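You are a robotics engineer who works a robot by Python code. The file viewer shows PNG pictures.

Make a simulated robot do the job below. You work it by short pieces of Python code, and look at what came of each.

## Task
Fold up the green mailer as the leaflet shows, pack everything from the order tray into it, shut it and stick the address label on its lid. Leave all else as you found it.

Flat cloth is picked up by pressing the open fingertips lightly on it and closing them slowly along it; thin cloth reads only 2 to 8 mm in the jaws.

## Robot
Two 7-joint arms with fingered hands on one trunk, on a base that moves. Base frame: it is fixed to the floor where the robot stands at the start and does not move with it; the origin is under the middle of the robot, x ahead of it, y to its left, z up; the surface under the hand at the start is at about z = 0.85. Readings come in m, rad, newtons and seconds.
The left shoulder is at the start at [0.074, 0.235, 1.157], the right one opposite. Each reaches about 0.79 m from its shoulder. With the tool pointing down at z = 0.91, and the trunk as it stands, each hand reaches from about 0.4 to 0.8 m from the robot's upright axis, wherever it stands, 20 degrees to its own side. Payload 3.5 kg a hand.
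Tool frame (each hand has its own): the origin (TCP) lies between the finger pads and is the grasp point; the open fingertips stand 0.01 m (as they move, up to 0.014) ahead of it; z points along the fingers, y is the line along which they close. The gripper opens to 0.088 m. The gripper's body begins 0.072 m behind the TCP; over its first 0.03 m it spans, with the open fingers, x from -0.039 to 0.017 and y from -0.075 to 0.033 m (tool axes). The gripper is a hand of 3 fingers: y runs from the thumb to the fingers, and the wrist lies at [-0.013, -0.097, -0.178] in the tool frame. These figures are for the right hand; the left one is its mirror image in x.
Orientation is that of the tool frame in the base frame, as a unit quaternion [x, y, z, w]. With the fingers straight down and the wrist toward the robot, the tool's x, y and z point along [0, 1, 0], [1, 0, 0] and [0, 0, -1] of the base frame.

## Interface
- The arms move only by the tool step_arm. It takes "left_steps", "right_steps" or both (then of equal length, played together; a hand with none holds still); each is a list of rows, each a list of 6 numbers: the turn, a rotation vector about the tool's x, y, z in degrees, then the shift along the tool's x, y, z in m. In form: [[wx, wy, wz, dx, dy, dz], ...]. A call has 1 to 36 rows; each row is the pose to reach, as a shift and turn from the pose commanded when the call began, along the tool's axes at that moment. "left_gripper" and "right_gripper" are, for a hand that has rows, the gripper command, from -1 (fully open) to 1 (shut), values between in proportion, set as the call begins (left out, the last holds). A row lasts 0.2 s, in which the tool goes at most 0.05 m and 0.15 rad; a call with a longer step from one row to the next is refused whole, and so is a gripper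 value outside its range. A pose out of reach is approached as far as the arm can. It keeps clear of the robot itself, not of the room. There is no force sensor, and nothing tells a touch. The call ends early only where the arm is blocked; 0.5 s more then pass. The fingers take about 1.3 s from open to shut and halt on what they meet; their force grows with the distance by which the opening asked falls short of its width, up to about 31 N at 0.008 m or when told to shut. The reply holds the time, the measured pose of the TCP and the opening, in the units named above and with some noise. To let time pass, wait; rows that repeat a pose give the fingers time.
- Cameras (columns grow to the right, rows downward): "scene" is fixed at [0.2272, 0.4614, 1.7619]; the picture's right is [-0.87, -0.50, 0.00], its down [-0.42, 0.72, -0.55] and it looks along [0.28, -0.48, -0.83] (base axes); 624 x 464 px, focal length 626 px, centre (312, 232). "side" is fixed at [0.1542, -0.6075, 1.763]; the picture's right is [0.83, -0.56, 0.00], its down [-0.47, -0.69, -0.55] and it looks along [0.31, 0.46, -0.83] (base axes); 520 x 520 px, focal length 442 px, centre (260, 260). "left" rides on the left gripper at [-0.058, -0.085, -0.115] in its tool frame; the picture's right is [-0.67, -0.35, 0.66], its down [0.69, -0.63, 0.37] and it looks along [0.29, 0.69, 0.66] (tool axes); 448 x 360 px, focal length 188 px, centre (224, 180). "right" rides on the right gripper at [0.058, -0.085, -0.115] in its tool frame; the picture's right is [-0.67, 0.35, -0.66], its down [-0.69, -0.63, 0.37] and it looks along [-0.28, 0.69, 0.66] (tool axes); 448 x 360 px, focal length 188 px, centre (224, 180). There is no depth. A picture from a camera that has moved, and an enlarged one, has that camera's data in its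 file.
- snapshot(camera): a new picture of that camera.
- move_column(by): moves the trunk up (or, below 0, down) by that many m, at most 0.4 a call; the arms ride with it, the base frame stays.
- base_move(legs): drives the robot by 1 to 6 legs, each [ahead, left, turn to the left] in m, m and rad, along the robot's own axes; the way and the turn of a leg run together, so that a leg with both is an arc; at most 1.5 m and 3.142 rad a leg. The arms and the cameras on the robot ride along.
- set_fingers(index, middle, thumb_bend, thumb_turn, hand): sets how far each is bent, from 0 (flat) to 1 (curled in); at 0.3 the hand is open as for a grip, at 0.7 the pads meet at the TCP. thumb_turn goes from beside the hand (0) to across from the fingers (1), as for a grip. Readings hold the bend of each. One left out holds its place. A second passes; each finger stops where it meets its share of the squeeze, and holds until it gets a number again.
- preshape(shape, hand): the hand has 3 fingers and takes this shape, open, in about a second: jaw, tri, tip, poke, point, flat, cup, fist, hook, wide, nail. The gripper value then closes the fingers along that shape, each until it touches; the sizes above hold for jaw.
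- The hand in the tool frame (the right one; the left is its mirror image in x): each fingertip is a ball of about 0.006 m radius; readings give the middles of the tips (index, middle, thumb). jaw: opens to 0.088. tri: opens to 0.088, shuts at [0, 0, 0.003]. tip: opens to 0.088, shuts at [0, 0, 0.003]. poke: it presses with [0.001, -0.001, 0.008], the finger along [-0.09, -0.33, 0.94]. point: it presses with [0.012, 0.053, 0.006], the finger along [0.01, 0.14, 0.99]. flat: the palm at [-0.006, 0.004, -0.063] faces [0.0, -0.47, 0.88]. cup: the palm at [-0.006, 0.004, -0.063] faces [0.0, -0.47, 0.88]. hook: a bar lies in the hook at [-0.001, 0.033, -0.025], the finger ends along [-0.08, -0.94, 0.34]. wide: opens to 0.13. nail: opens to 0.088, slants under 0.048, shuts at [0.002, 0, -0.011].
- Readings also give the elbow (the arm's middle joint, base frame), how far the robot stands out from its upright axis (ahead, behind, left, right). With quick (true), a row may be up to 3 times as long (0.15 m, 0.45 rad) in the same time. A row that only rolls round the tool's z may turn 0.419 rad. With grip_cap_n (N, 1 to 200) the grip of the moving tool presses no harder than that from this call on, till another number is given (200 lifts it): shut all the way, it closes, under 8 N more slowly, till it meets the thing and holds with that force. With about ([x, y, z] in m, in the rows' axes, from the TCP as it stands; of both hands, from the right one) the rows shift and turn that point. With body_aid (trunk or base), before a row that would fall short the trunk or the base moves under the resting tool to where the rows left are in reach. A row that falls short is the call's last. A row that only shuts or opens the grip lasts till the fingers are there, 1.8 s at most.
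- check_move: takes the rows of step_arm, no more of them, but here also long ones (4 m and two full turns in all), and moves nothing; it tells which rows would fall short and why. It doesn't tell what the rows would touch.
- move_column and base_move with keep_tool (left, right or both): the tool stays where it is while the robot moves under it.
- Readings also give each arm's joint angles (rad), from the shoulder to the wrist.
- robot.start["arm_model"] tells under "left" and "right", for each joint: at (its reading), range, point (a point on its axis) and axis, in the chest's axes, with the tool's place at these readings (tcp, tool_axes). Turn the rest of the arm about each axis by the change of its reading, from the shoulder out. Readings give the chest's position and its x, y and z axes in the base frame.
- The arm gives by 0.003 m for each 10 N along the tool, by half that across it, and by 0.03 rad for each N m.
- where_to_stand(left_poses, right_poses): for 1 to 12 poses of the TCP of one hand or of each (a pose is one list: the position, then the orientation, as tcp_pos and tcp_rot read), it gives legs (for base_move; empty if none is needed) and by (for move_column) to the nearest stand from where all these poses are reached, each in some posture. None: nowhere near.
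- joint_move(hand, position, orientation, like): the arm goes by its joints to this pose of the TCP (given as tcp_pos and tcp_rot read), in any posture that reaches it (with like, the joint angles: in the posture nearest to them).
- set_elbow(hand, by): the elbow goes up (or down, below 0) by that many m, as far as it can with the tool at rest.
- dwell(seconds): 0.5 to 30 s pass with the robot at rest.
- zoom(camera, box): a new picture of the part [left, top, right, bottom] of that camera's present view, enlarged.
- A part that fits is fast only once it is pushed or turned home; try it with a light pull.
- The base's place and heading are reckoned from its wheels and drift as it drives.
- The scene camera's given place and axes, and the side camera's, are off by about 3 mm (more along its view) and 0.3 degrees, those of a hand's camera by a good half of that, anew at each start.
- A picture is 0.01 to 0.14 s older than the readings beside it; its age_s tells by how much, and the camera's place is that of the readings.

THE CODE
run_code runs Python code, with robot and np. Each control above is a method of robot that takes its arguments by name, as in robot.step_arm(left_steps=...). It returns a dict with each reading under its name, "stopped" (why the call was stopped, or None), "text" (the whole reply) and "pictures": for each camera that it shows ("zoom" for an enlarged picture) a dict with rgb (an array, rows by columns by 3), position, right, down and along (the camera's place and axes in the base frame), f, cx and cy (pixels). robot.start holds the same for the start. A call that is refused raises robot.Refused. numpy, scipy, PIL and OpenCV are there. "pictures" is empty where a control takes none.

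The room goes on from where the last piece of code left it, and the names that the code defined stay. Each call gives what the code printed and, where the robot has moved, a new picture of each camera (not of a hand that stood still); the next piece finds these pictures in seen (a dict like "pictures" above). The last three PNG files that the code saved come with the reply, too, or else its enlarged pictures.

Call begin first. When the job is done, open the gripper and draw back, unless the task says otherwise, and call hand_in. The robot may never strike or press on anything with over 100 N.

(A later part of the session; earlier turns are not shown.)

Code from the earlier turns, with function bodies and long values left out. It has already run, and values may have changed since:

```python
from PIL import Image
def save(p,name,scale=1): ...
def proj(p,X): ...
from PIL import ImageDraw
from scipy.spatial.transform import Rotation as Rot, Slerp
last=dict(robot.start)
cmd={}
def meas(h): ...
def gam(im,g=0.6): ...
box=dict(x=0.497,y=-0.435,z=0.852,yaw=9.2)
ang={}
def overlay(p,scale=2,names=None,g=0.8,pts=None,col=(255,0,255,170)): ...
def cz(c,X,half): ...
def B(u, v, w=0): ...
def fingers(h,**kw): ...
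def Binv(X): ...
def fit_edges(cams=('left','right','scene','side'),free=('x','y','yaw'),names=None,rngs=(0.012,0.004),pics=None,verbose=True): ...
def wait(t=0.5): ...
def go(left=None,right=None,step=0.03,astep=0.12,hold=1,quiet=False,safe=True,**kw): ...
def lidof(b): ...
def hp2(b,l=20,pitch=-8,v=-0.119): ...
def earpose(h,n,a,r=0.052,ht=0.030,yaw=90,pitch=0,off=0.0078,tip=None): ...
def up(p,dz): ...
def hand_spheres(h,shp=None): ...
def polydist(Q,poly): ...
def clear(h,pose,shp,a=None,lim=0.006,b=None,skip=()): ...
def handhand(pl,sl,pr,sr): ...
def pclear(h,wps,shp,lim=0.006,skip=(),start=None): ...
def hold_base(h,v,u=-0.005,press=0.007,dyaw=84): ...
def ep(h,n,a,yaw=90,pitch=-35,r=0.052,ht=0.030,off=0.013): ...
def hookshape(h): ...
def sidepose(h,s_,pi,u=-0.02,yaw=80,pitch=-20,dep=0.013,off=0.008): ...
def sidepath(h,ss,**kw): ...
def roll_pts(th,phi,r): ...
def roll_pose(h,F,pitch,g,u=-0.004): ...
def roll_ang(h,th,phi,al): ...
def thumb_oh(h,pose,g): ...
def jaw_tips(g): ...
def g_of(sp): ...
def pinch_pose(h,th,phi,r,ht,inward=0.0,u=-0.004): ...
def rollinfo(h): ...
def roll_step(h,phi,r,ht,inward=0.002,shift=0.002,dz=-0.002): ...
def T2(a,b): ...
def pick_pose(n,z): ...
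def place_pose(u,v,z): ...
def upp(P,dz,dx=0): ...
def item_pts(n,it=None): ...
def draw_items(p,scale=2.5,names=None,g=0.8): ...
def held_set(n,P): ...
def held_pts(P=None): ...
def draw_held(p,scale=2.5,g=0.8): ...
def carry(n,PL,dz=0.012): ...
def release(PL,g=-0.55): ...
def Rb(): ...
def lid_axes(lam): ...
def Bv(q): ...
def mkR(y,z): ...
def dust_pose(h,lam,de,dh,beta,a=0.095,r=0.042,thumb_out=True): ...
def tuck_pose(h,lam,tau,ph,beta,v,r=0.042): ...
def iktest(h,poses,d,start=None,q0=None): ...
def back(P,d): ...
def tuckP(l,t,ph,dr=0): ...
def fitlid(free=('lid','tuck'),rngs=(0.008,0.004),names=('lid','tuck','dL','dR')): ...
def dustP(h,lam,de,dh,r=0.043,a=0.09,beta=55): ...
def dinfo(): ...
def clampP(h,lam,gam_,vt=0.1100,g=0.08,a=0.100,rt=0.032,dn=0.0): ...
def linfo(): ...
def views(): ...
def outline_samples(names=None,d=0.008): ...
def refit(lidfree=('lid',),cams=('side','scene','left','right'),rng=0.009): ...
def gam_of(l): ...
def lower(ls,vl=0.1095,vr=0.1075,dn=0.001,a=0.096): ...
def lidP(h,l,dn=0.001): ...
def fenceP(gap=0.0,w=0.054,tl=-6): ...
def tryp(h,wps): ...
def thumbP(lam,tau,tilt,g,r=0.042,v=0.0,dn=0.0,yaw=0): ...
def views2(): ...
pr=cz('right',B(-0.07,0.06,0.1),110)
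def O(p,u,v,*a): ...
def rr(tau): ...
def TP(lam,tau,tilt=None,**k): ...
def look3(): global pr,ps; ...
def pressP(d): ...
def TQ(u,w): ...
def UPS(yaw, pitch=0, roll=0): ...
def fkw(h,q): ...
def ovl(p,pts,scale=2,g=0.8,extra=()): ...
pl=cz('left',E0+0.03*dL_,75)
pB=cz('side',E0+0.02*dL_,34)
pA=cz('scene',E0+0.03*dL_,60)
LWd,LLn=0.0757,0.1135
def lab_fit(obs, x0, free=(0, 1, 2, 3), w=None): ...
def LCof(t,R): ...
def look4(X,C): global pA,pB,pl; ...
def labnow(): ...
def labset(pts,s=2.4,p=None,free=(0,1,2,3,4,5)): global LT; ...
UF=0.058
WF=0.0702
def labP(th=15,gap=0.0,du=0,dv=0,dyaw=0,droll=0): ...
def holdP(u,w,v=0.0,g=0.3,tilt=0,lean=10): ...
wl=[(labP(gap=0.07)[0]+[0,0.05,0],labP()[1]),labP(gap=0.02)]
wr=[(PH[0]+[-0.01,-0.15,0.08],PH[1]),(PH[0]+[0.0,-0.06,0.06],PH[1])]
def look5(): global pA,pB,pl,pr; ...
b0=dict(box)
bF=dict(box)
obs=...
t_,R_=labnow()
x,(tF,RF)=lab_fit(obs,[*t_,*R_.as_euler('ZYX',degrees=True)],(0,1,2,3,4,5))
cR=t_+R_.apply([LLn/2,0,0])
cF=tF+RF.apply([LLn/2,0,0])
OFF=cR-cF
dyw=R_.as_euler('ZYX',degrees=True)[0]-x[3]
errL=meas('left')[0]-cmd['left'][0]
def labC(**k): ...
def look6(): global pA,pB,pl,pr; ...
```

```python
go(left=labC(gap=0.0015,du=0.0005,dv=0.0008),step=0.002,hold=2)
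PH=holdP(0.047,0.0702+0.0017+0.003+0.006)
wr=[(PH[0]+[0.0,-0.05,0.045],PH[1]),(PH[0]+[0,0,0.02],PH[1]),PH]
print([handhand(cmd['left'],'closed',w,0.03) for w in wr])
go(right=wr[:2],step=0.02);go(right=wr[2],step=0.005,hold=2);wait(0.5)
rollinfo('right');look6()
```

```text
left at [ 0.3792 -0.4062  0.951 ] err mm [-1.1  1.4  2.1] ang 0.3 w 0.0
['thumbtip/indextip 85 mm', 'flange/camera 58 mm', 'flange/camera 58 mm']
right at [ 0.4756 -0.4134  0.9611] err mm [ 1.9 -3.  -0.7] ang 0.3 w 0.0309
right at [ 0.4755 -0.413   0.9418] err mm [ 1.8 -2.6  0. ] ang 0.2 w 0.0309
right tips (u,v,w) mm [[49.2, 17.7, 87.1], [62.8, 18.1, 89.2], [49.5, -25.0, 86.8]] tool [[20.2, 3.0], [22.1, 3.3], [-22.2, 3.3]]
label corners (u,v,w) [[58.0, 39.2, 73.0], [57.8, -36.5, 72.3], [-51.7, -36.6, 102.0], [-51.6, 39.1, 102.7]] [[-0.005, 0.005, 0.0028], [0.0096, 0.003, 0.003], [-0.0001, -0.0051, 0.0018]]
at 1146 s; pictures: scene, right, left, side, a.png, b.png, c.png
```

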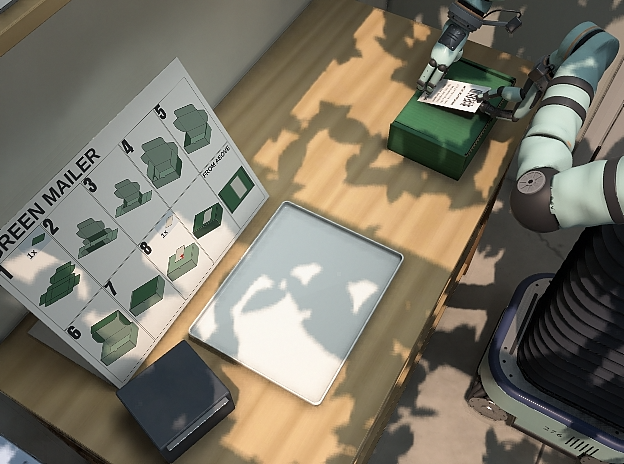

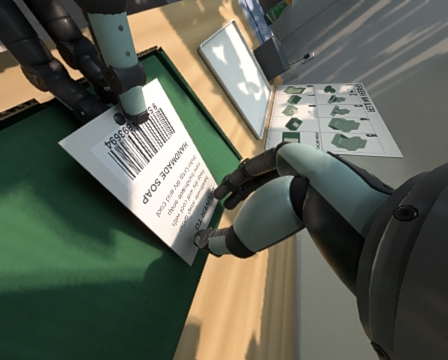

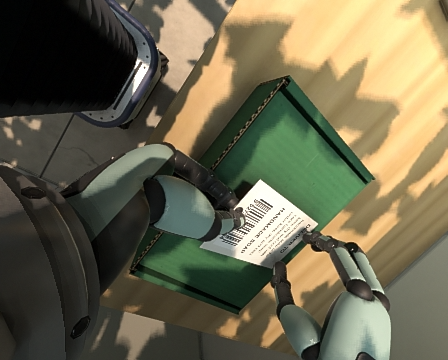

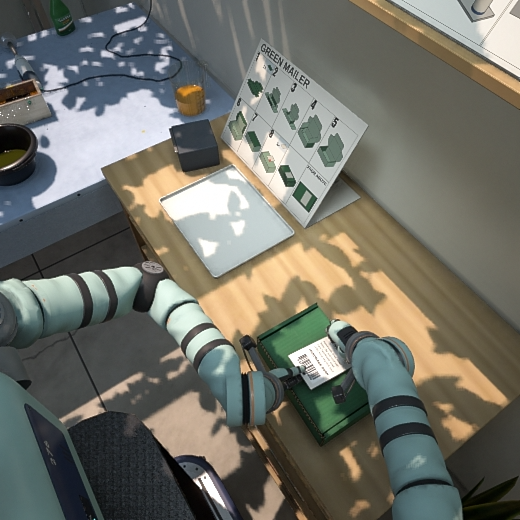

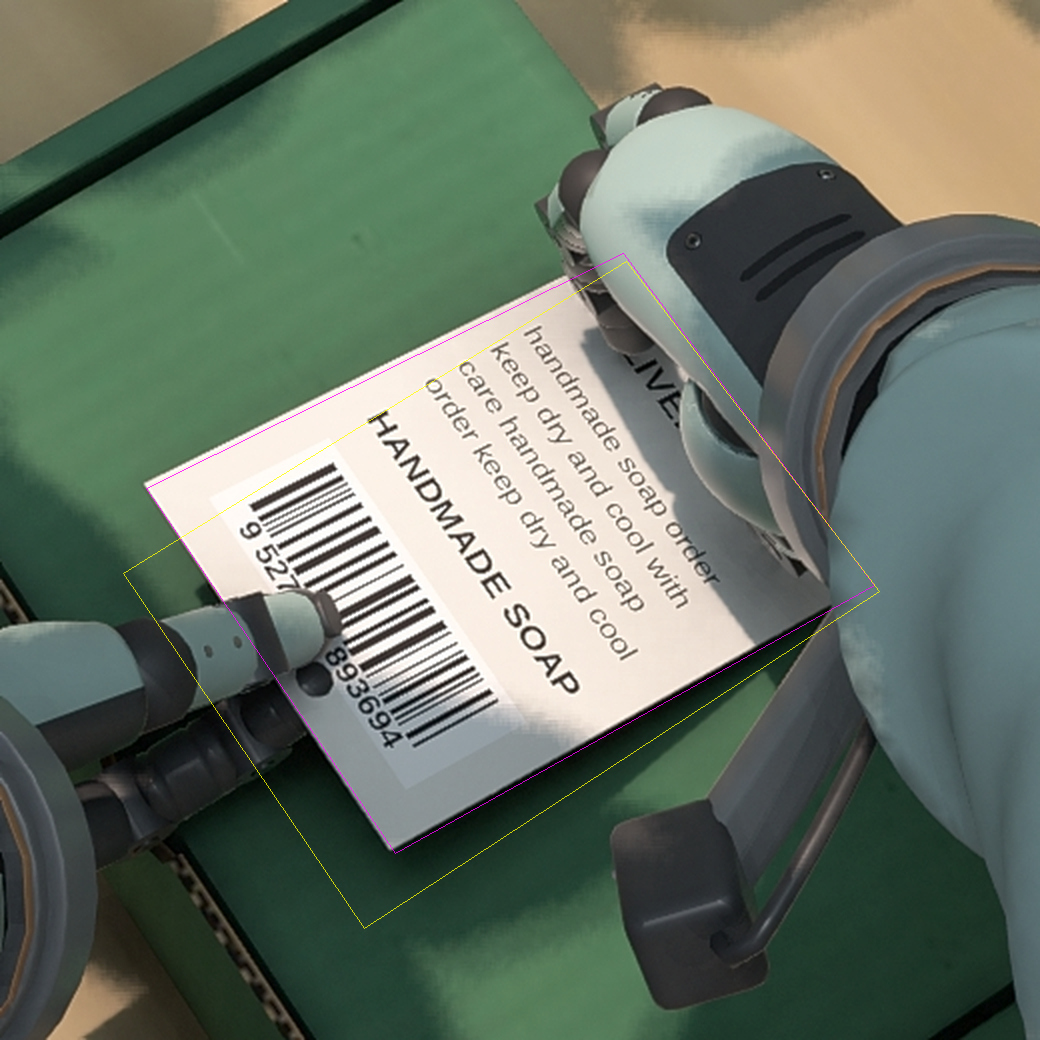

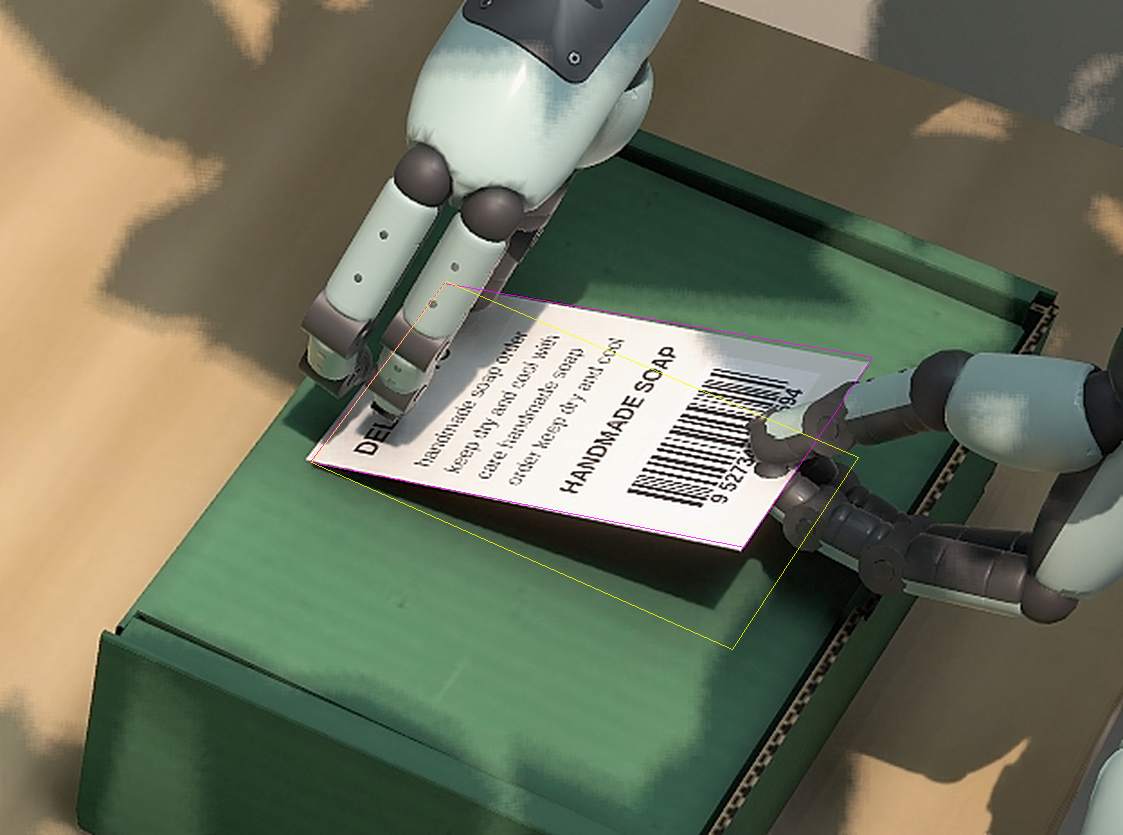

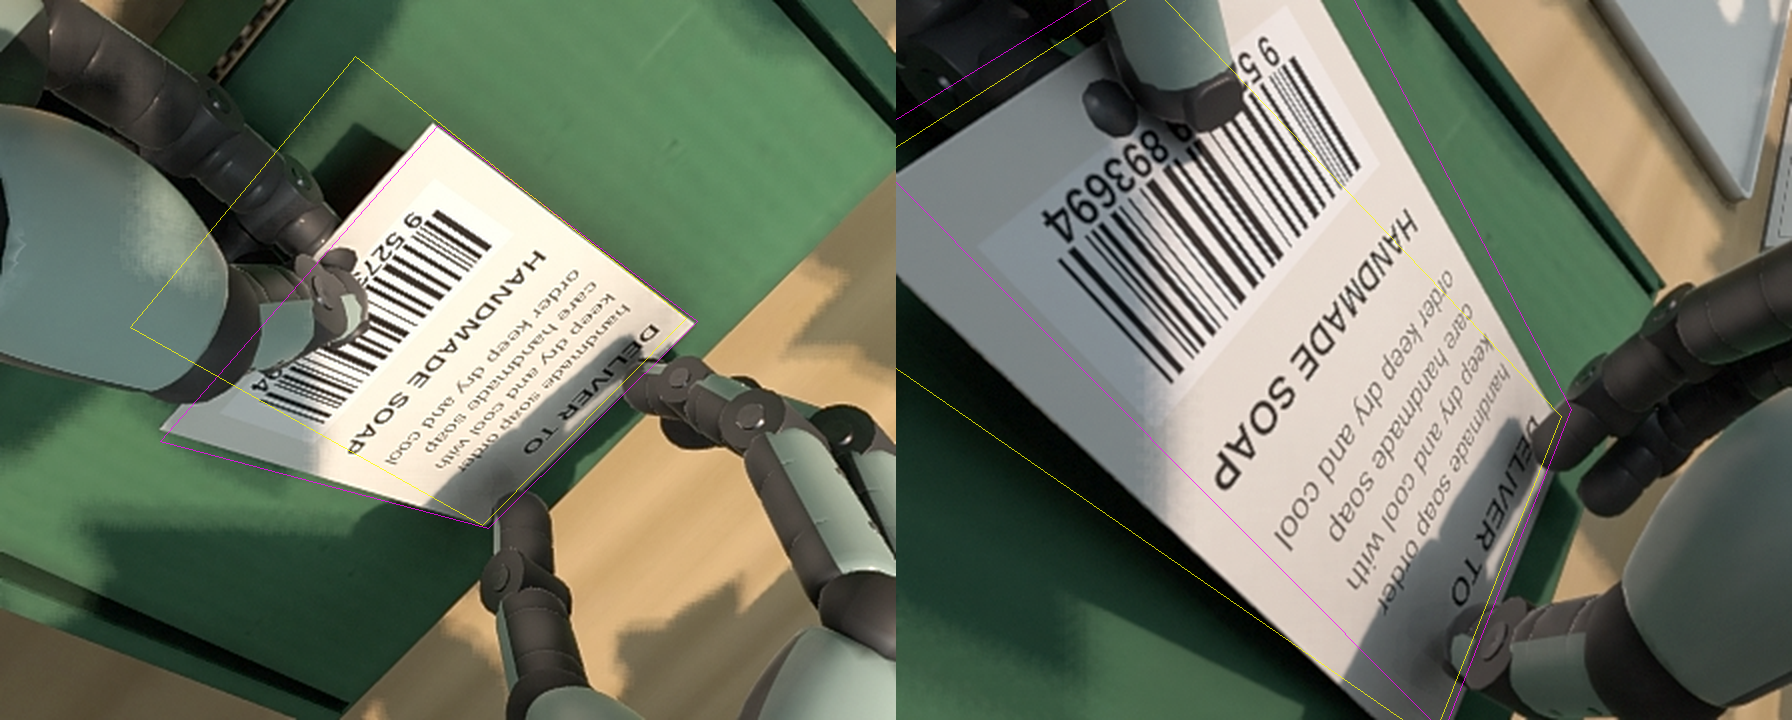

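```python
go(right=(cmd['right'][0]+Rb().apply([-0.002,0.003,-0.002]),None),step=0.002,hold=1,quiet=True);rollinfo('right')
for dz in (0.003,0.002,0.0015):
    go(right=(cmd['right'][0]+[0,0,-dz],None),step=0.002,hold=2,quiet=True);print('err',np.round((meas('right')[0]-cmd['right'][0])*1000,1),end=' ');rollinfo('right')
wait(0.5);look6()
```

```text
right tips (u,v,w) mm [[45.6, 21.1, 84.8], [59.2, 21.5, 86.8], [45.8, -21.6, 84.5]] tool [[20.2, 3.0], [22.1, 3.3], [-22.2, 3.3]]
err [ 1.2 -2.1  0.3] right tips (u,v,w) mm [[46.6, 21.2, 82.3], [60.2, 21.6, 84.3], [46.8, -21.5, 82.0]] tool [[20.2, 3.0], [22.1, 3.3], [-22.2, 3.3]]
err [ 0.8 -2.5  2. ] right tips (u,v,w) mm [[46.2, 20.8, 82.0], [59.8, 21.2, 84.1], [45.3, -21.3, 82.6]] tool [[20.2, 3.0], [22.1, 3.3], [-21.7, 2.2]]
err [ 0.7 -2.   3.6] right tips (u,v,w) mm [[46.2, 21.3, 82.2], [59.8, 21.6, 84.3], [45.0, -20.8, 82.6]] tool [[20.2, 3.0], [22.1, 3.3], [-21.7, 2.2]]
label corners (u,v,w) [[57.6, 38.7, 72.8], [57.4, -37.0, 72.2], [-52.1, -36.8, 102.0], [-51.9, 38.9, 102.5]] [[-0.005, 0.005, 0.0028], [0.0089, 0.0046, 0.0025], [0.0002, -0.0035, 0.0018]]
at 1150 s; pictures: scene, right, side, a.png, b.png, c.png
```

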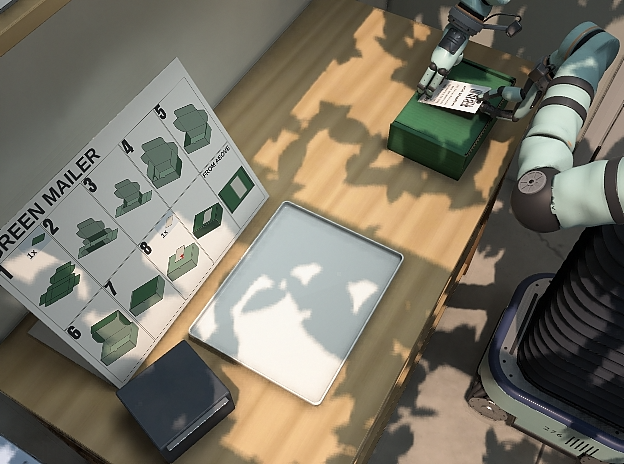

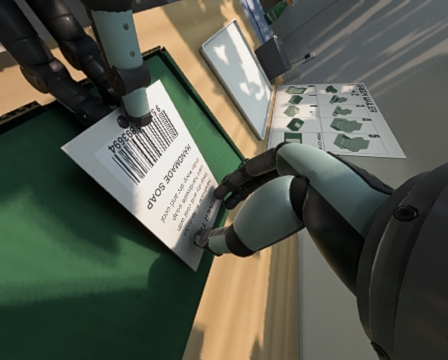

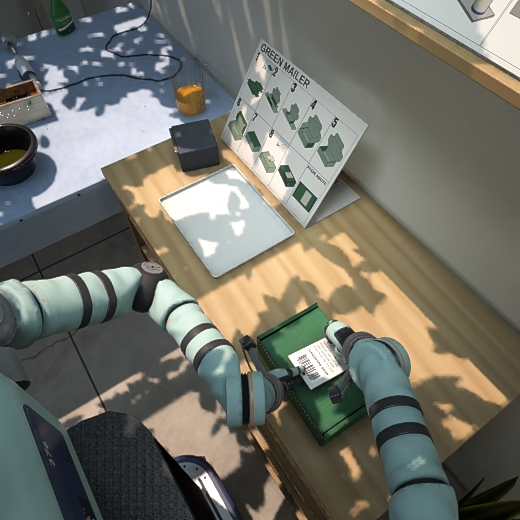

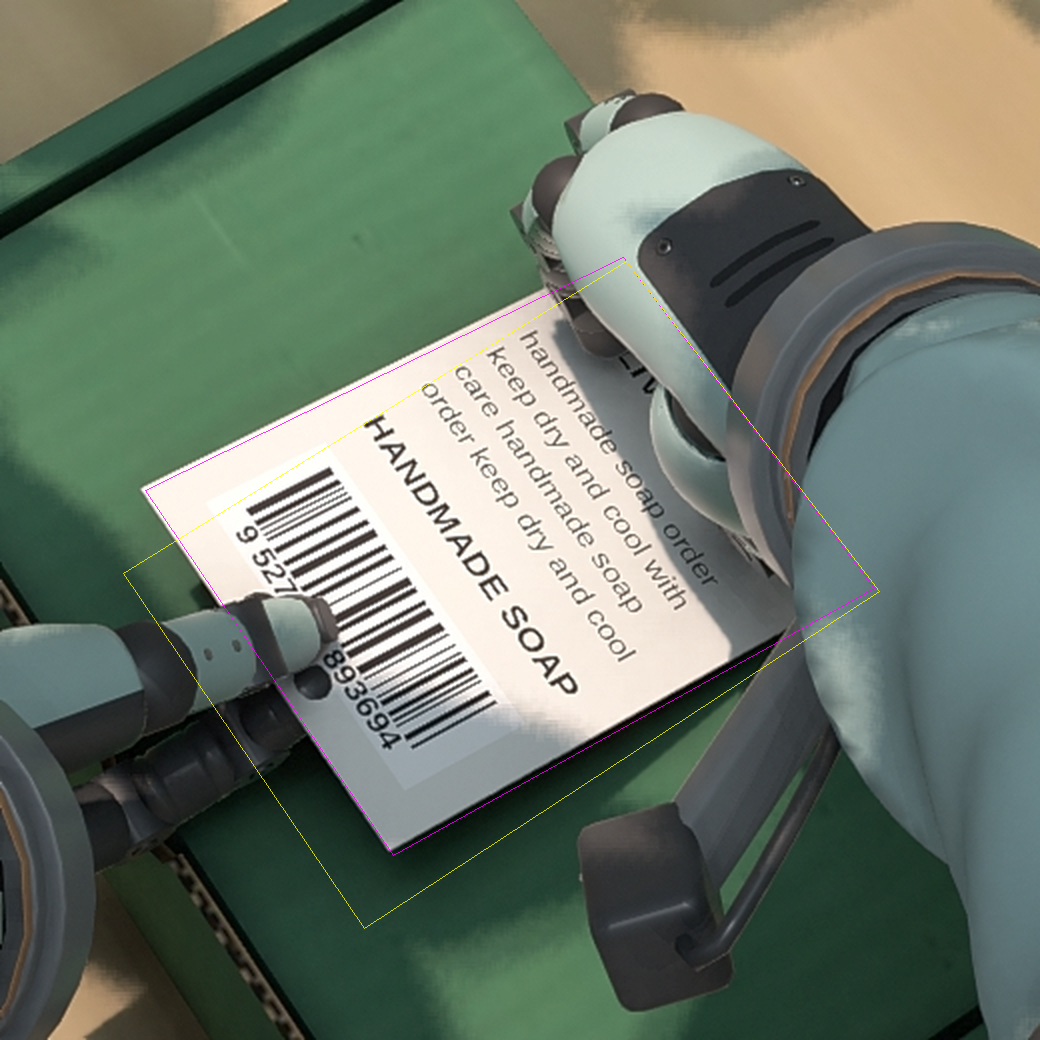

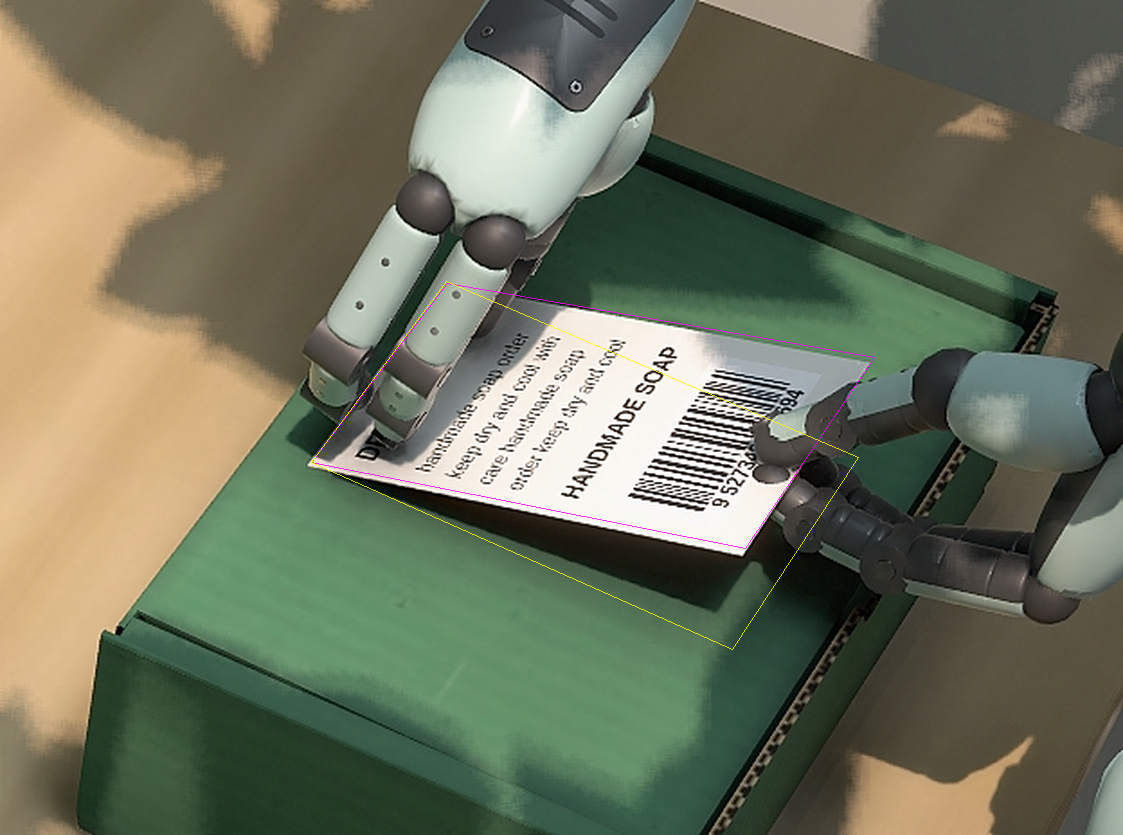

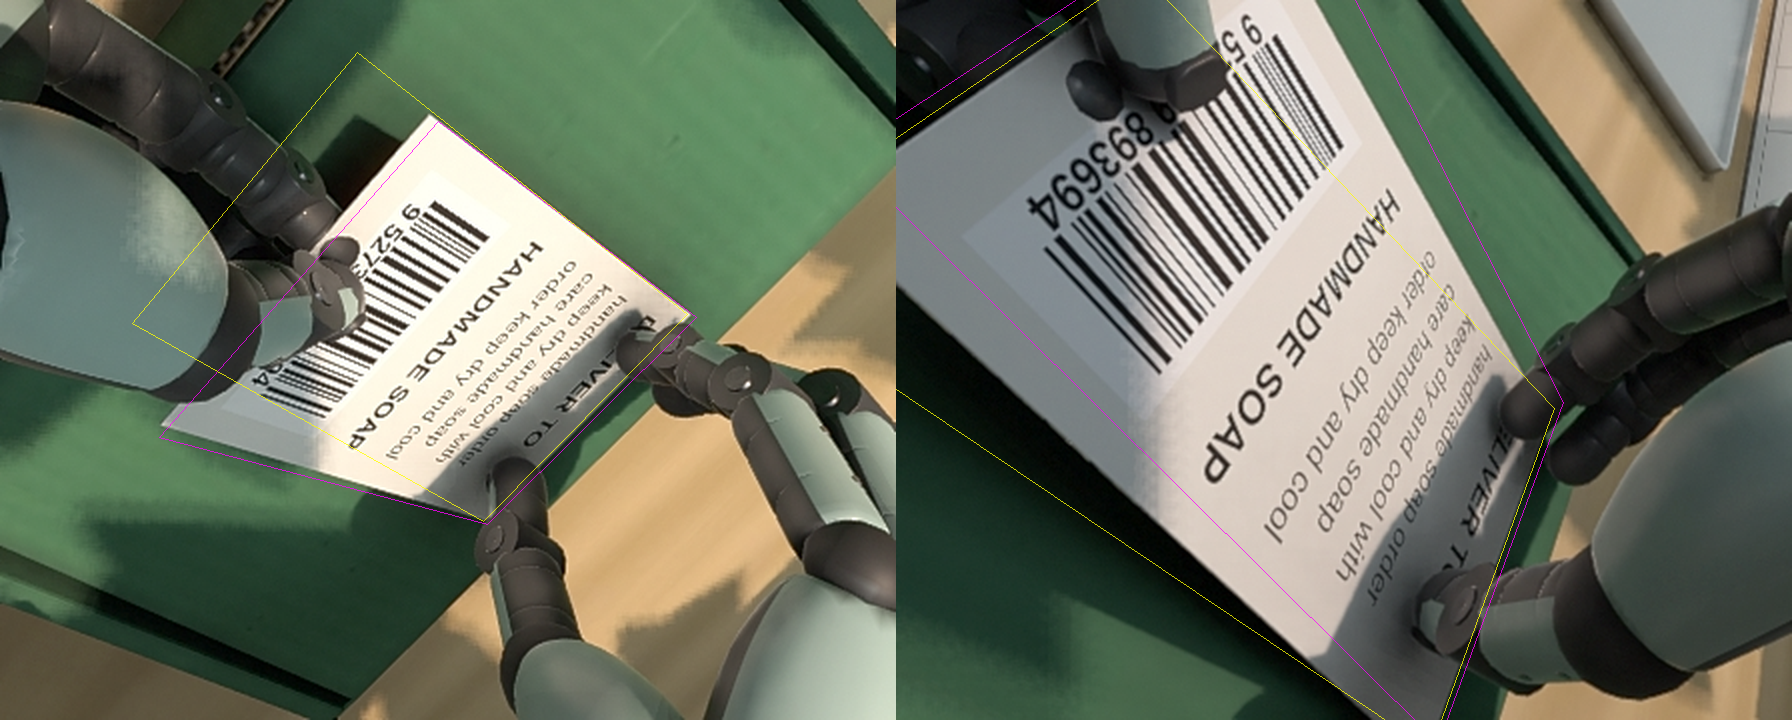

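```python
fingers('left',thumb_bend=0.42)
P=cmd['left'];tp=np.array([0.002,0.005,0.003]);X0=P[0]+P[1].apply(tp);print(np.round(Binv(X0)*1000,1))
def LW_(du,dw,dp):
    R=Rot.from_rotvec(Rb().apply([0,1,0])*np.radians(dp))*P[1];return (X0+Rb().apply([du,0,dw])-R.apply(tp),R)
wl=[LW_(-0.001,-0.003,9),LW_(-0.003,-0.013,18),LW_(-0.028,-0.012,18),LW_(-0.05,0.01,18)]
for w in wl: print(clear('left',w,'closed',lim=0.012),'|',handhand(w,0.03,cmd['right'],0.03))
print(tryp('left',wl))
rollinfo('left');look6()
```

```text
left [0.68, 0.7, 0.69, 1.0] [[-0.0059, 0.0065, 0.0042], [0.0089, 0.005, 0.004], [0.0028, -0.0244, 0.0031]]
[-43.5  -2.3  91.4]
middle-front:8 | flange/camera 44 mm
middle-front:4 index-lid:12 indextip-lid:7 middle-lid:5 middletip-lid:6 middle-tuck:6 | flange/camera 29 mm
index-front:10 indextip-front:8 middle-front:4 middletip-front:5 indextip-lid:9 middle-lid:10 middletip-lid:7 indextip-tuck:9 middle-tuck:10 middletip-tuck:7 | flange/camera 49 mm
 | thumb/camera 70 mm
6 rows: every row is in reach
left 
left tips (u,v,w) mm [[-44.3, 6.9, 92.4], [-44.4, -7.9, 91.7], [-34.9, -6.2, 120.2]] tool [[6.5, 4.2], [5.0, 4.0], [-24.4, 3.1]]
label corners (u,v,w) [[57.5, 39.0, 73.0], [57.4, -36.7, 72.3], [-52.2, -36.8, 102.0], [-52.1, 38.9, 102.7]] [[-0.0059, 0.0065, 0.0042], [0.0089, 0.005, 0.004], [0.0028, -0.0244, 0.0031]]
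at 1151 s; pictures: scene, right, left, side, a.png, b.png, c.png
```

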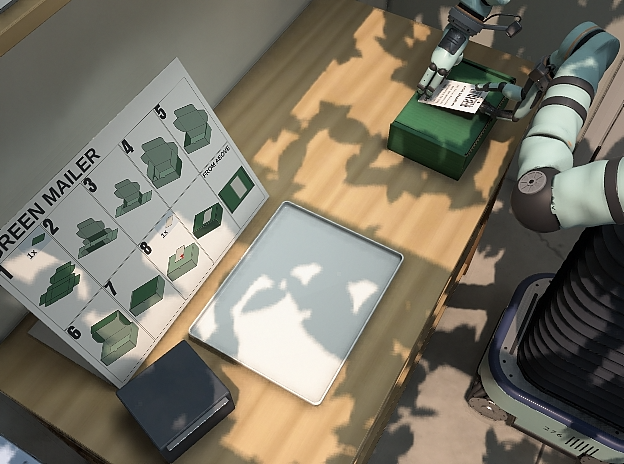

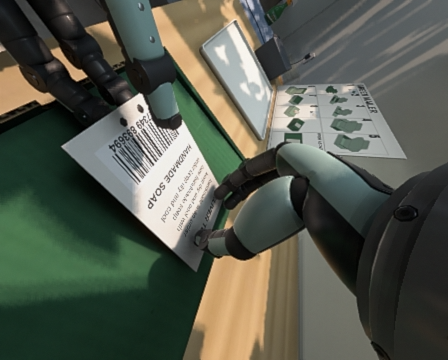

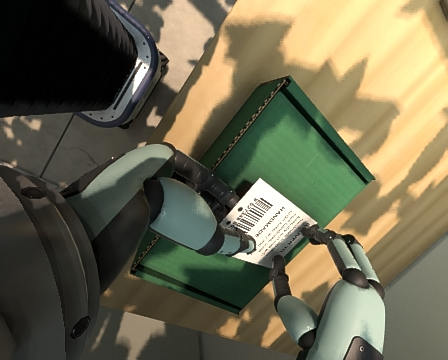

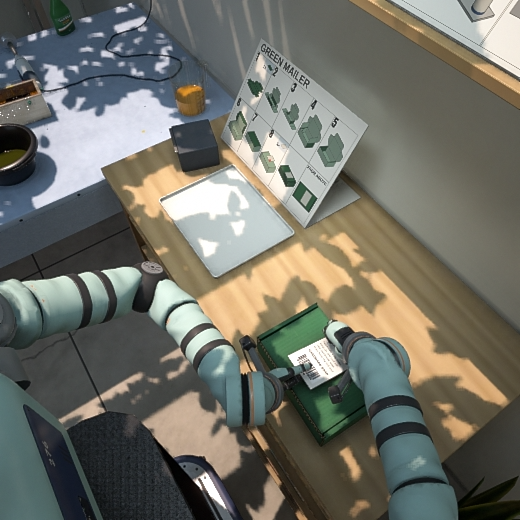

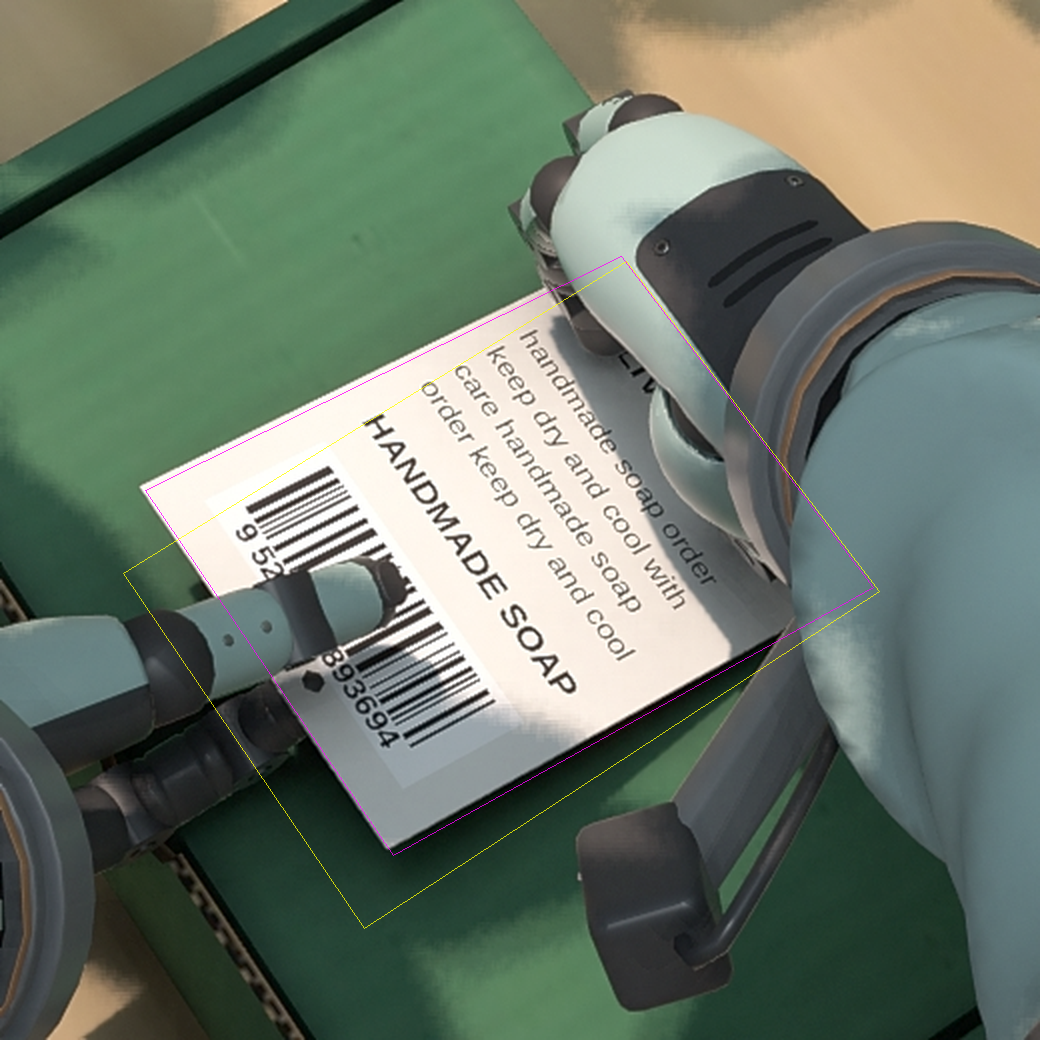

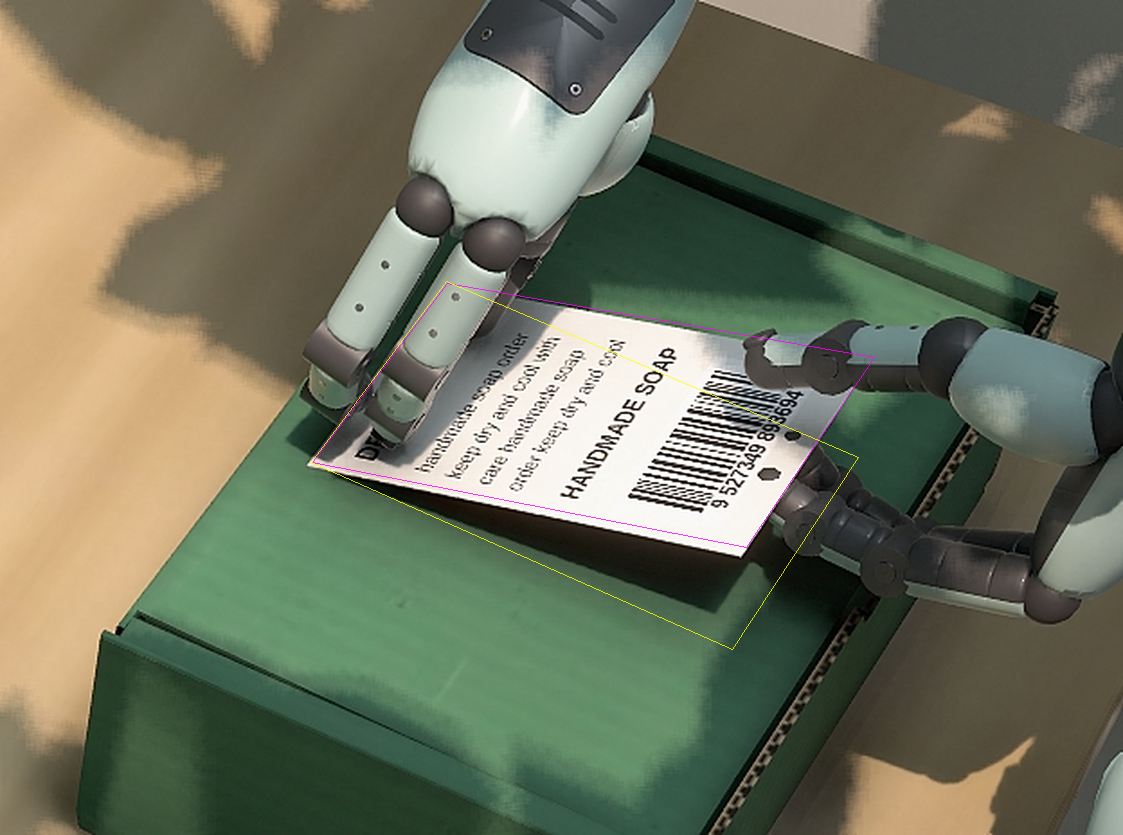

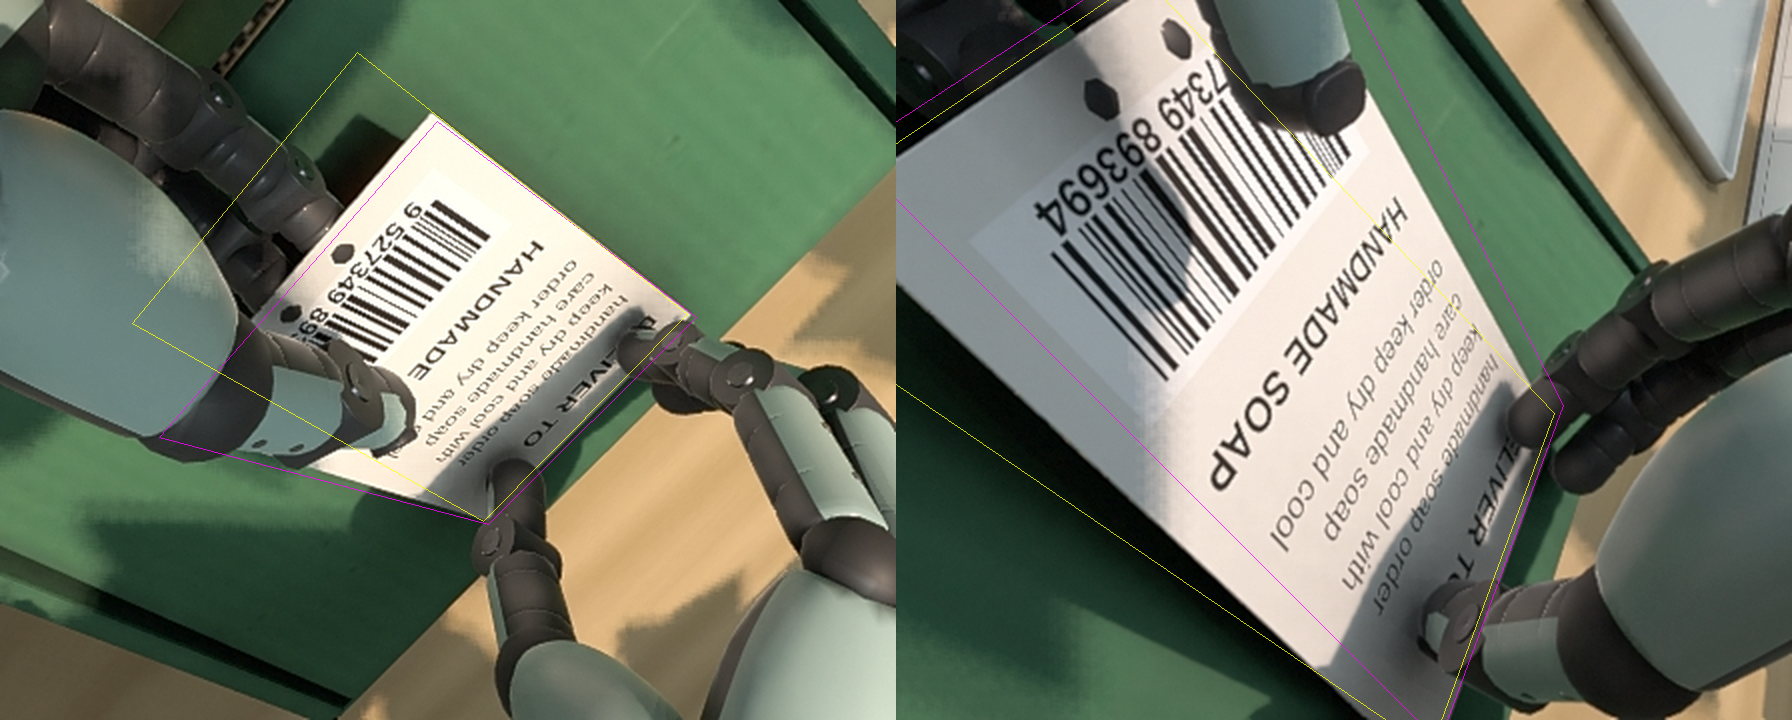

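```python
R0_=cmd['right']
go(left=[LW_(-0.001,-0.003,8),LW_(-0.0025,-0.010,15)],right=[(R0_[0]+[0,0,-0.0003],None),(R0_[0]+[0,0,-0.0012],None)],step=0.003,astep=0.04)
go(left=[LW_(-0.012,-0.010,15),LW_(-0.028,-0.009,15)],right=[(R0_[0]+[0,0,-0.0016],None),(R0_[0]+[0,0,-0.002],None)],step=0.003)
go(left=LW_(-0.05,0.012,15),step=0.01);wait(0.5)
rollinfo('right');look6()
```

```text
left at [ 0.3781 -0.405   0.9386] err mm [-1.2  2.6 -0.4] ang 0.1 w 0.0313
right at [ 0.4721 -0.409   0.9358] err mm [ 0.3 -1.7  3.7] ang 0.4 w 0.0335
left at [ 0.3528 -0.4063  0.9413] err mm [-1.1  0.3  1.3] ang 0.1 w 0.0299
right at [ 0.4713 -0.4093  0.932 ] err mm [-0.5 -2.   0.7] ang 0.2 w 0.0324
left at [ 0.3309 -0.4048  0.962 ] err mm [-1.  1.  1.] ang 0.1 w 0.0299
right tips (u,v,w) mm [[44.4, 22.3, 78.2], [57.2, 20.6, 79.4], [44.2, -20.3, 78.0]] tool [[21.1, 2.2], [20.8, 3.2], [-21.2, 2.4]]
label corners (u,v,w) [[-0.3, 38.6, 58.9], [-0.8, -37.0, 58.2], [-99.1, -37.0, 114.8], [-98.7, 38.7, 115.5]] [[-0.0055, 0.006, 0.0049], [0.0093, 0.0043, 0.0033], [0.0042, -0.0376, 0.0032]]
at 1158 s; pictures: scene, right, left, side, a.png, b.png, c.png
```

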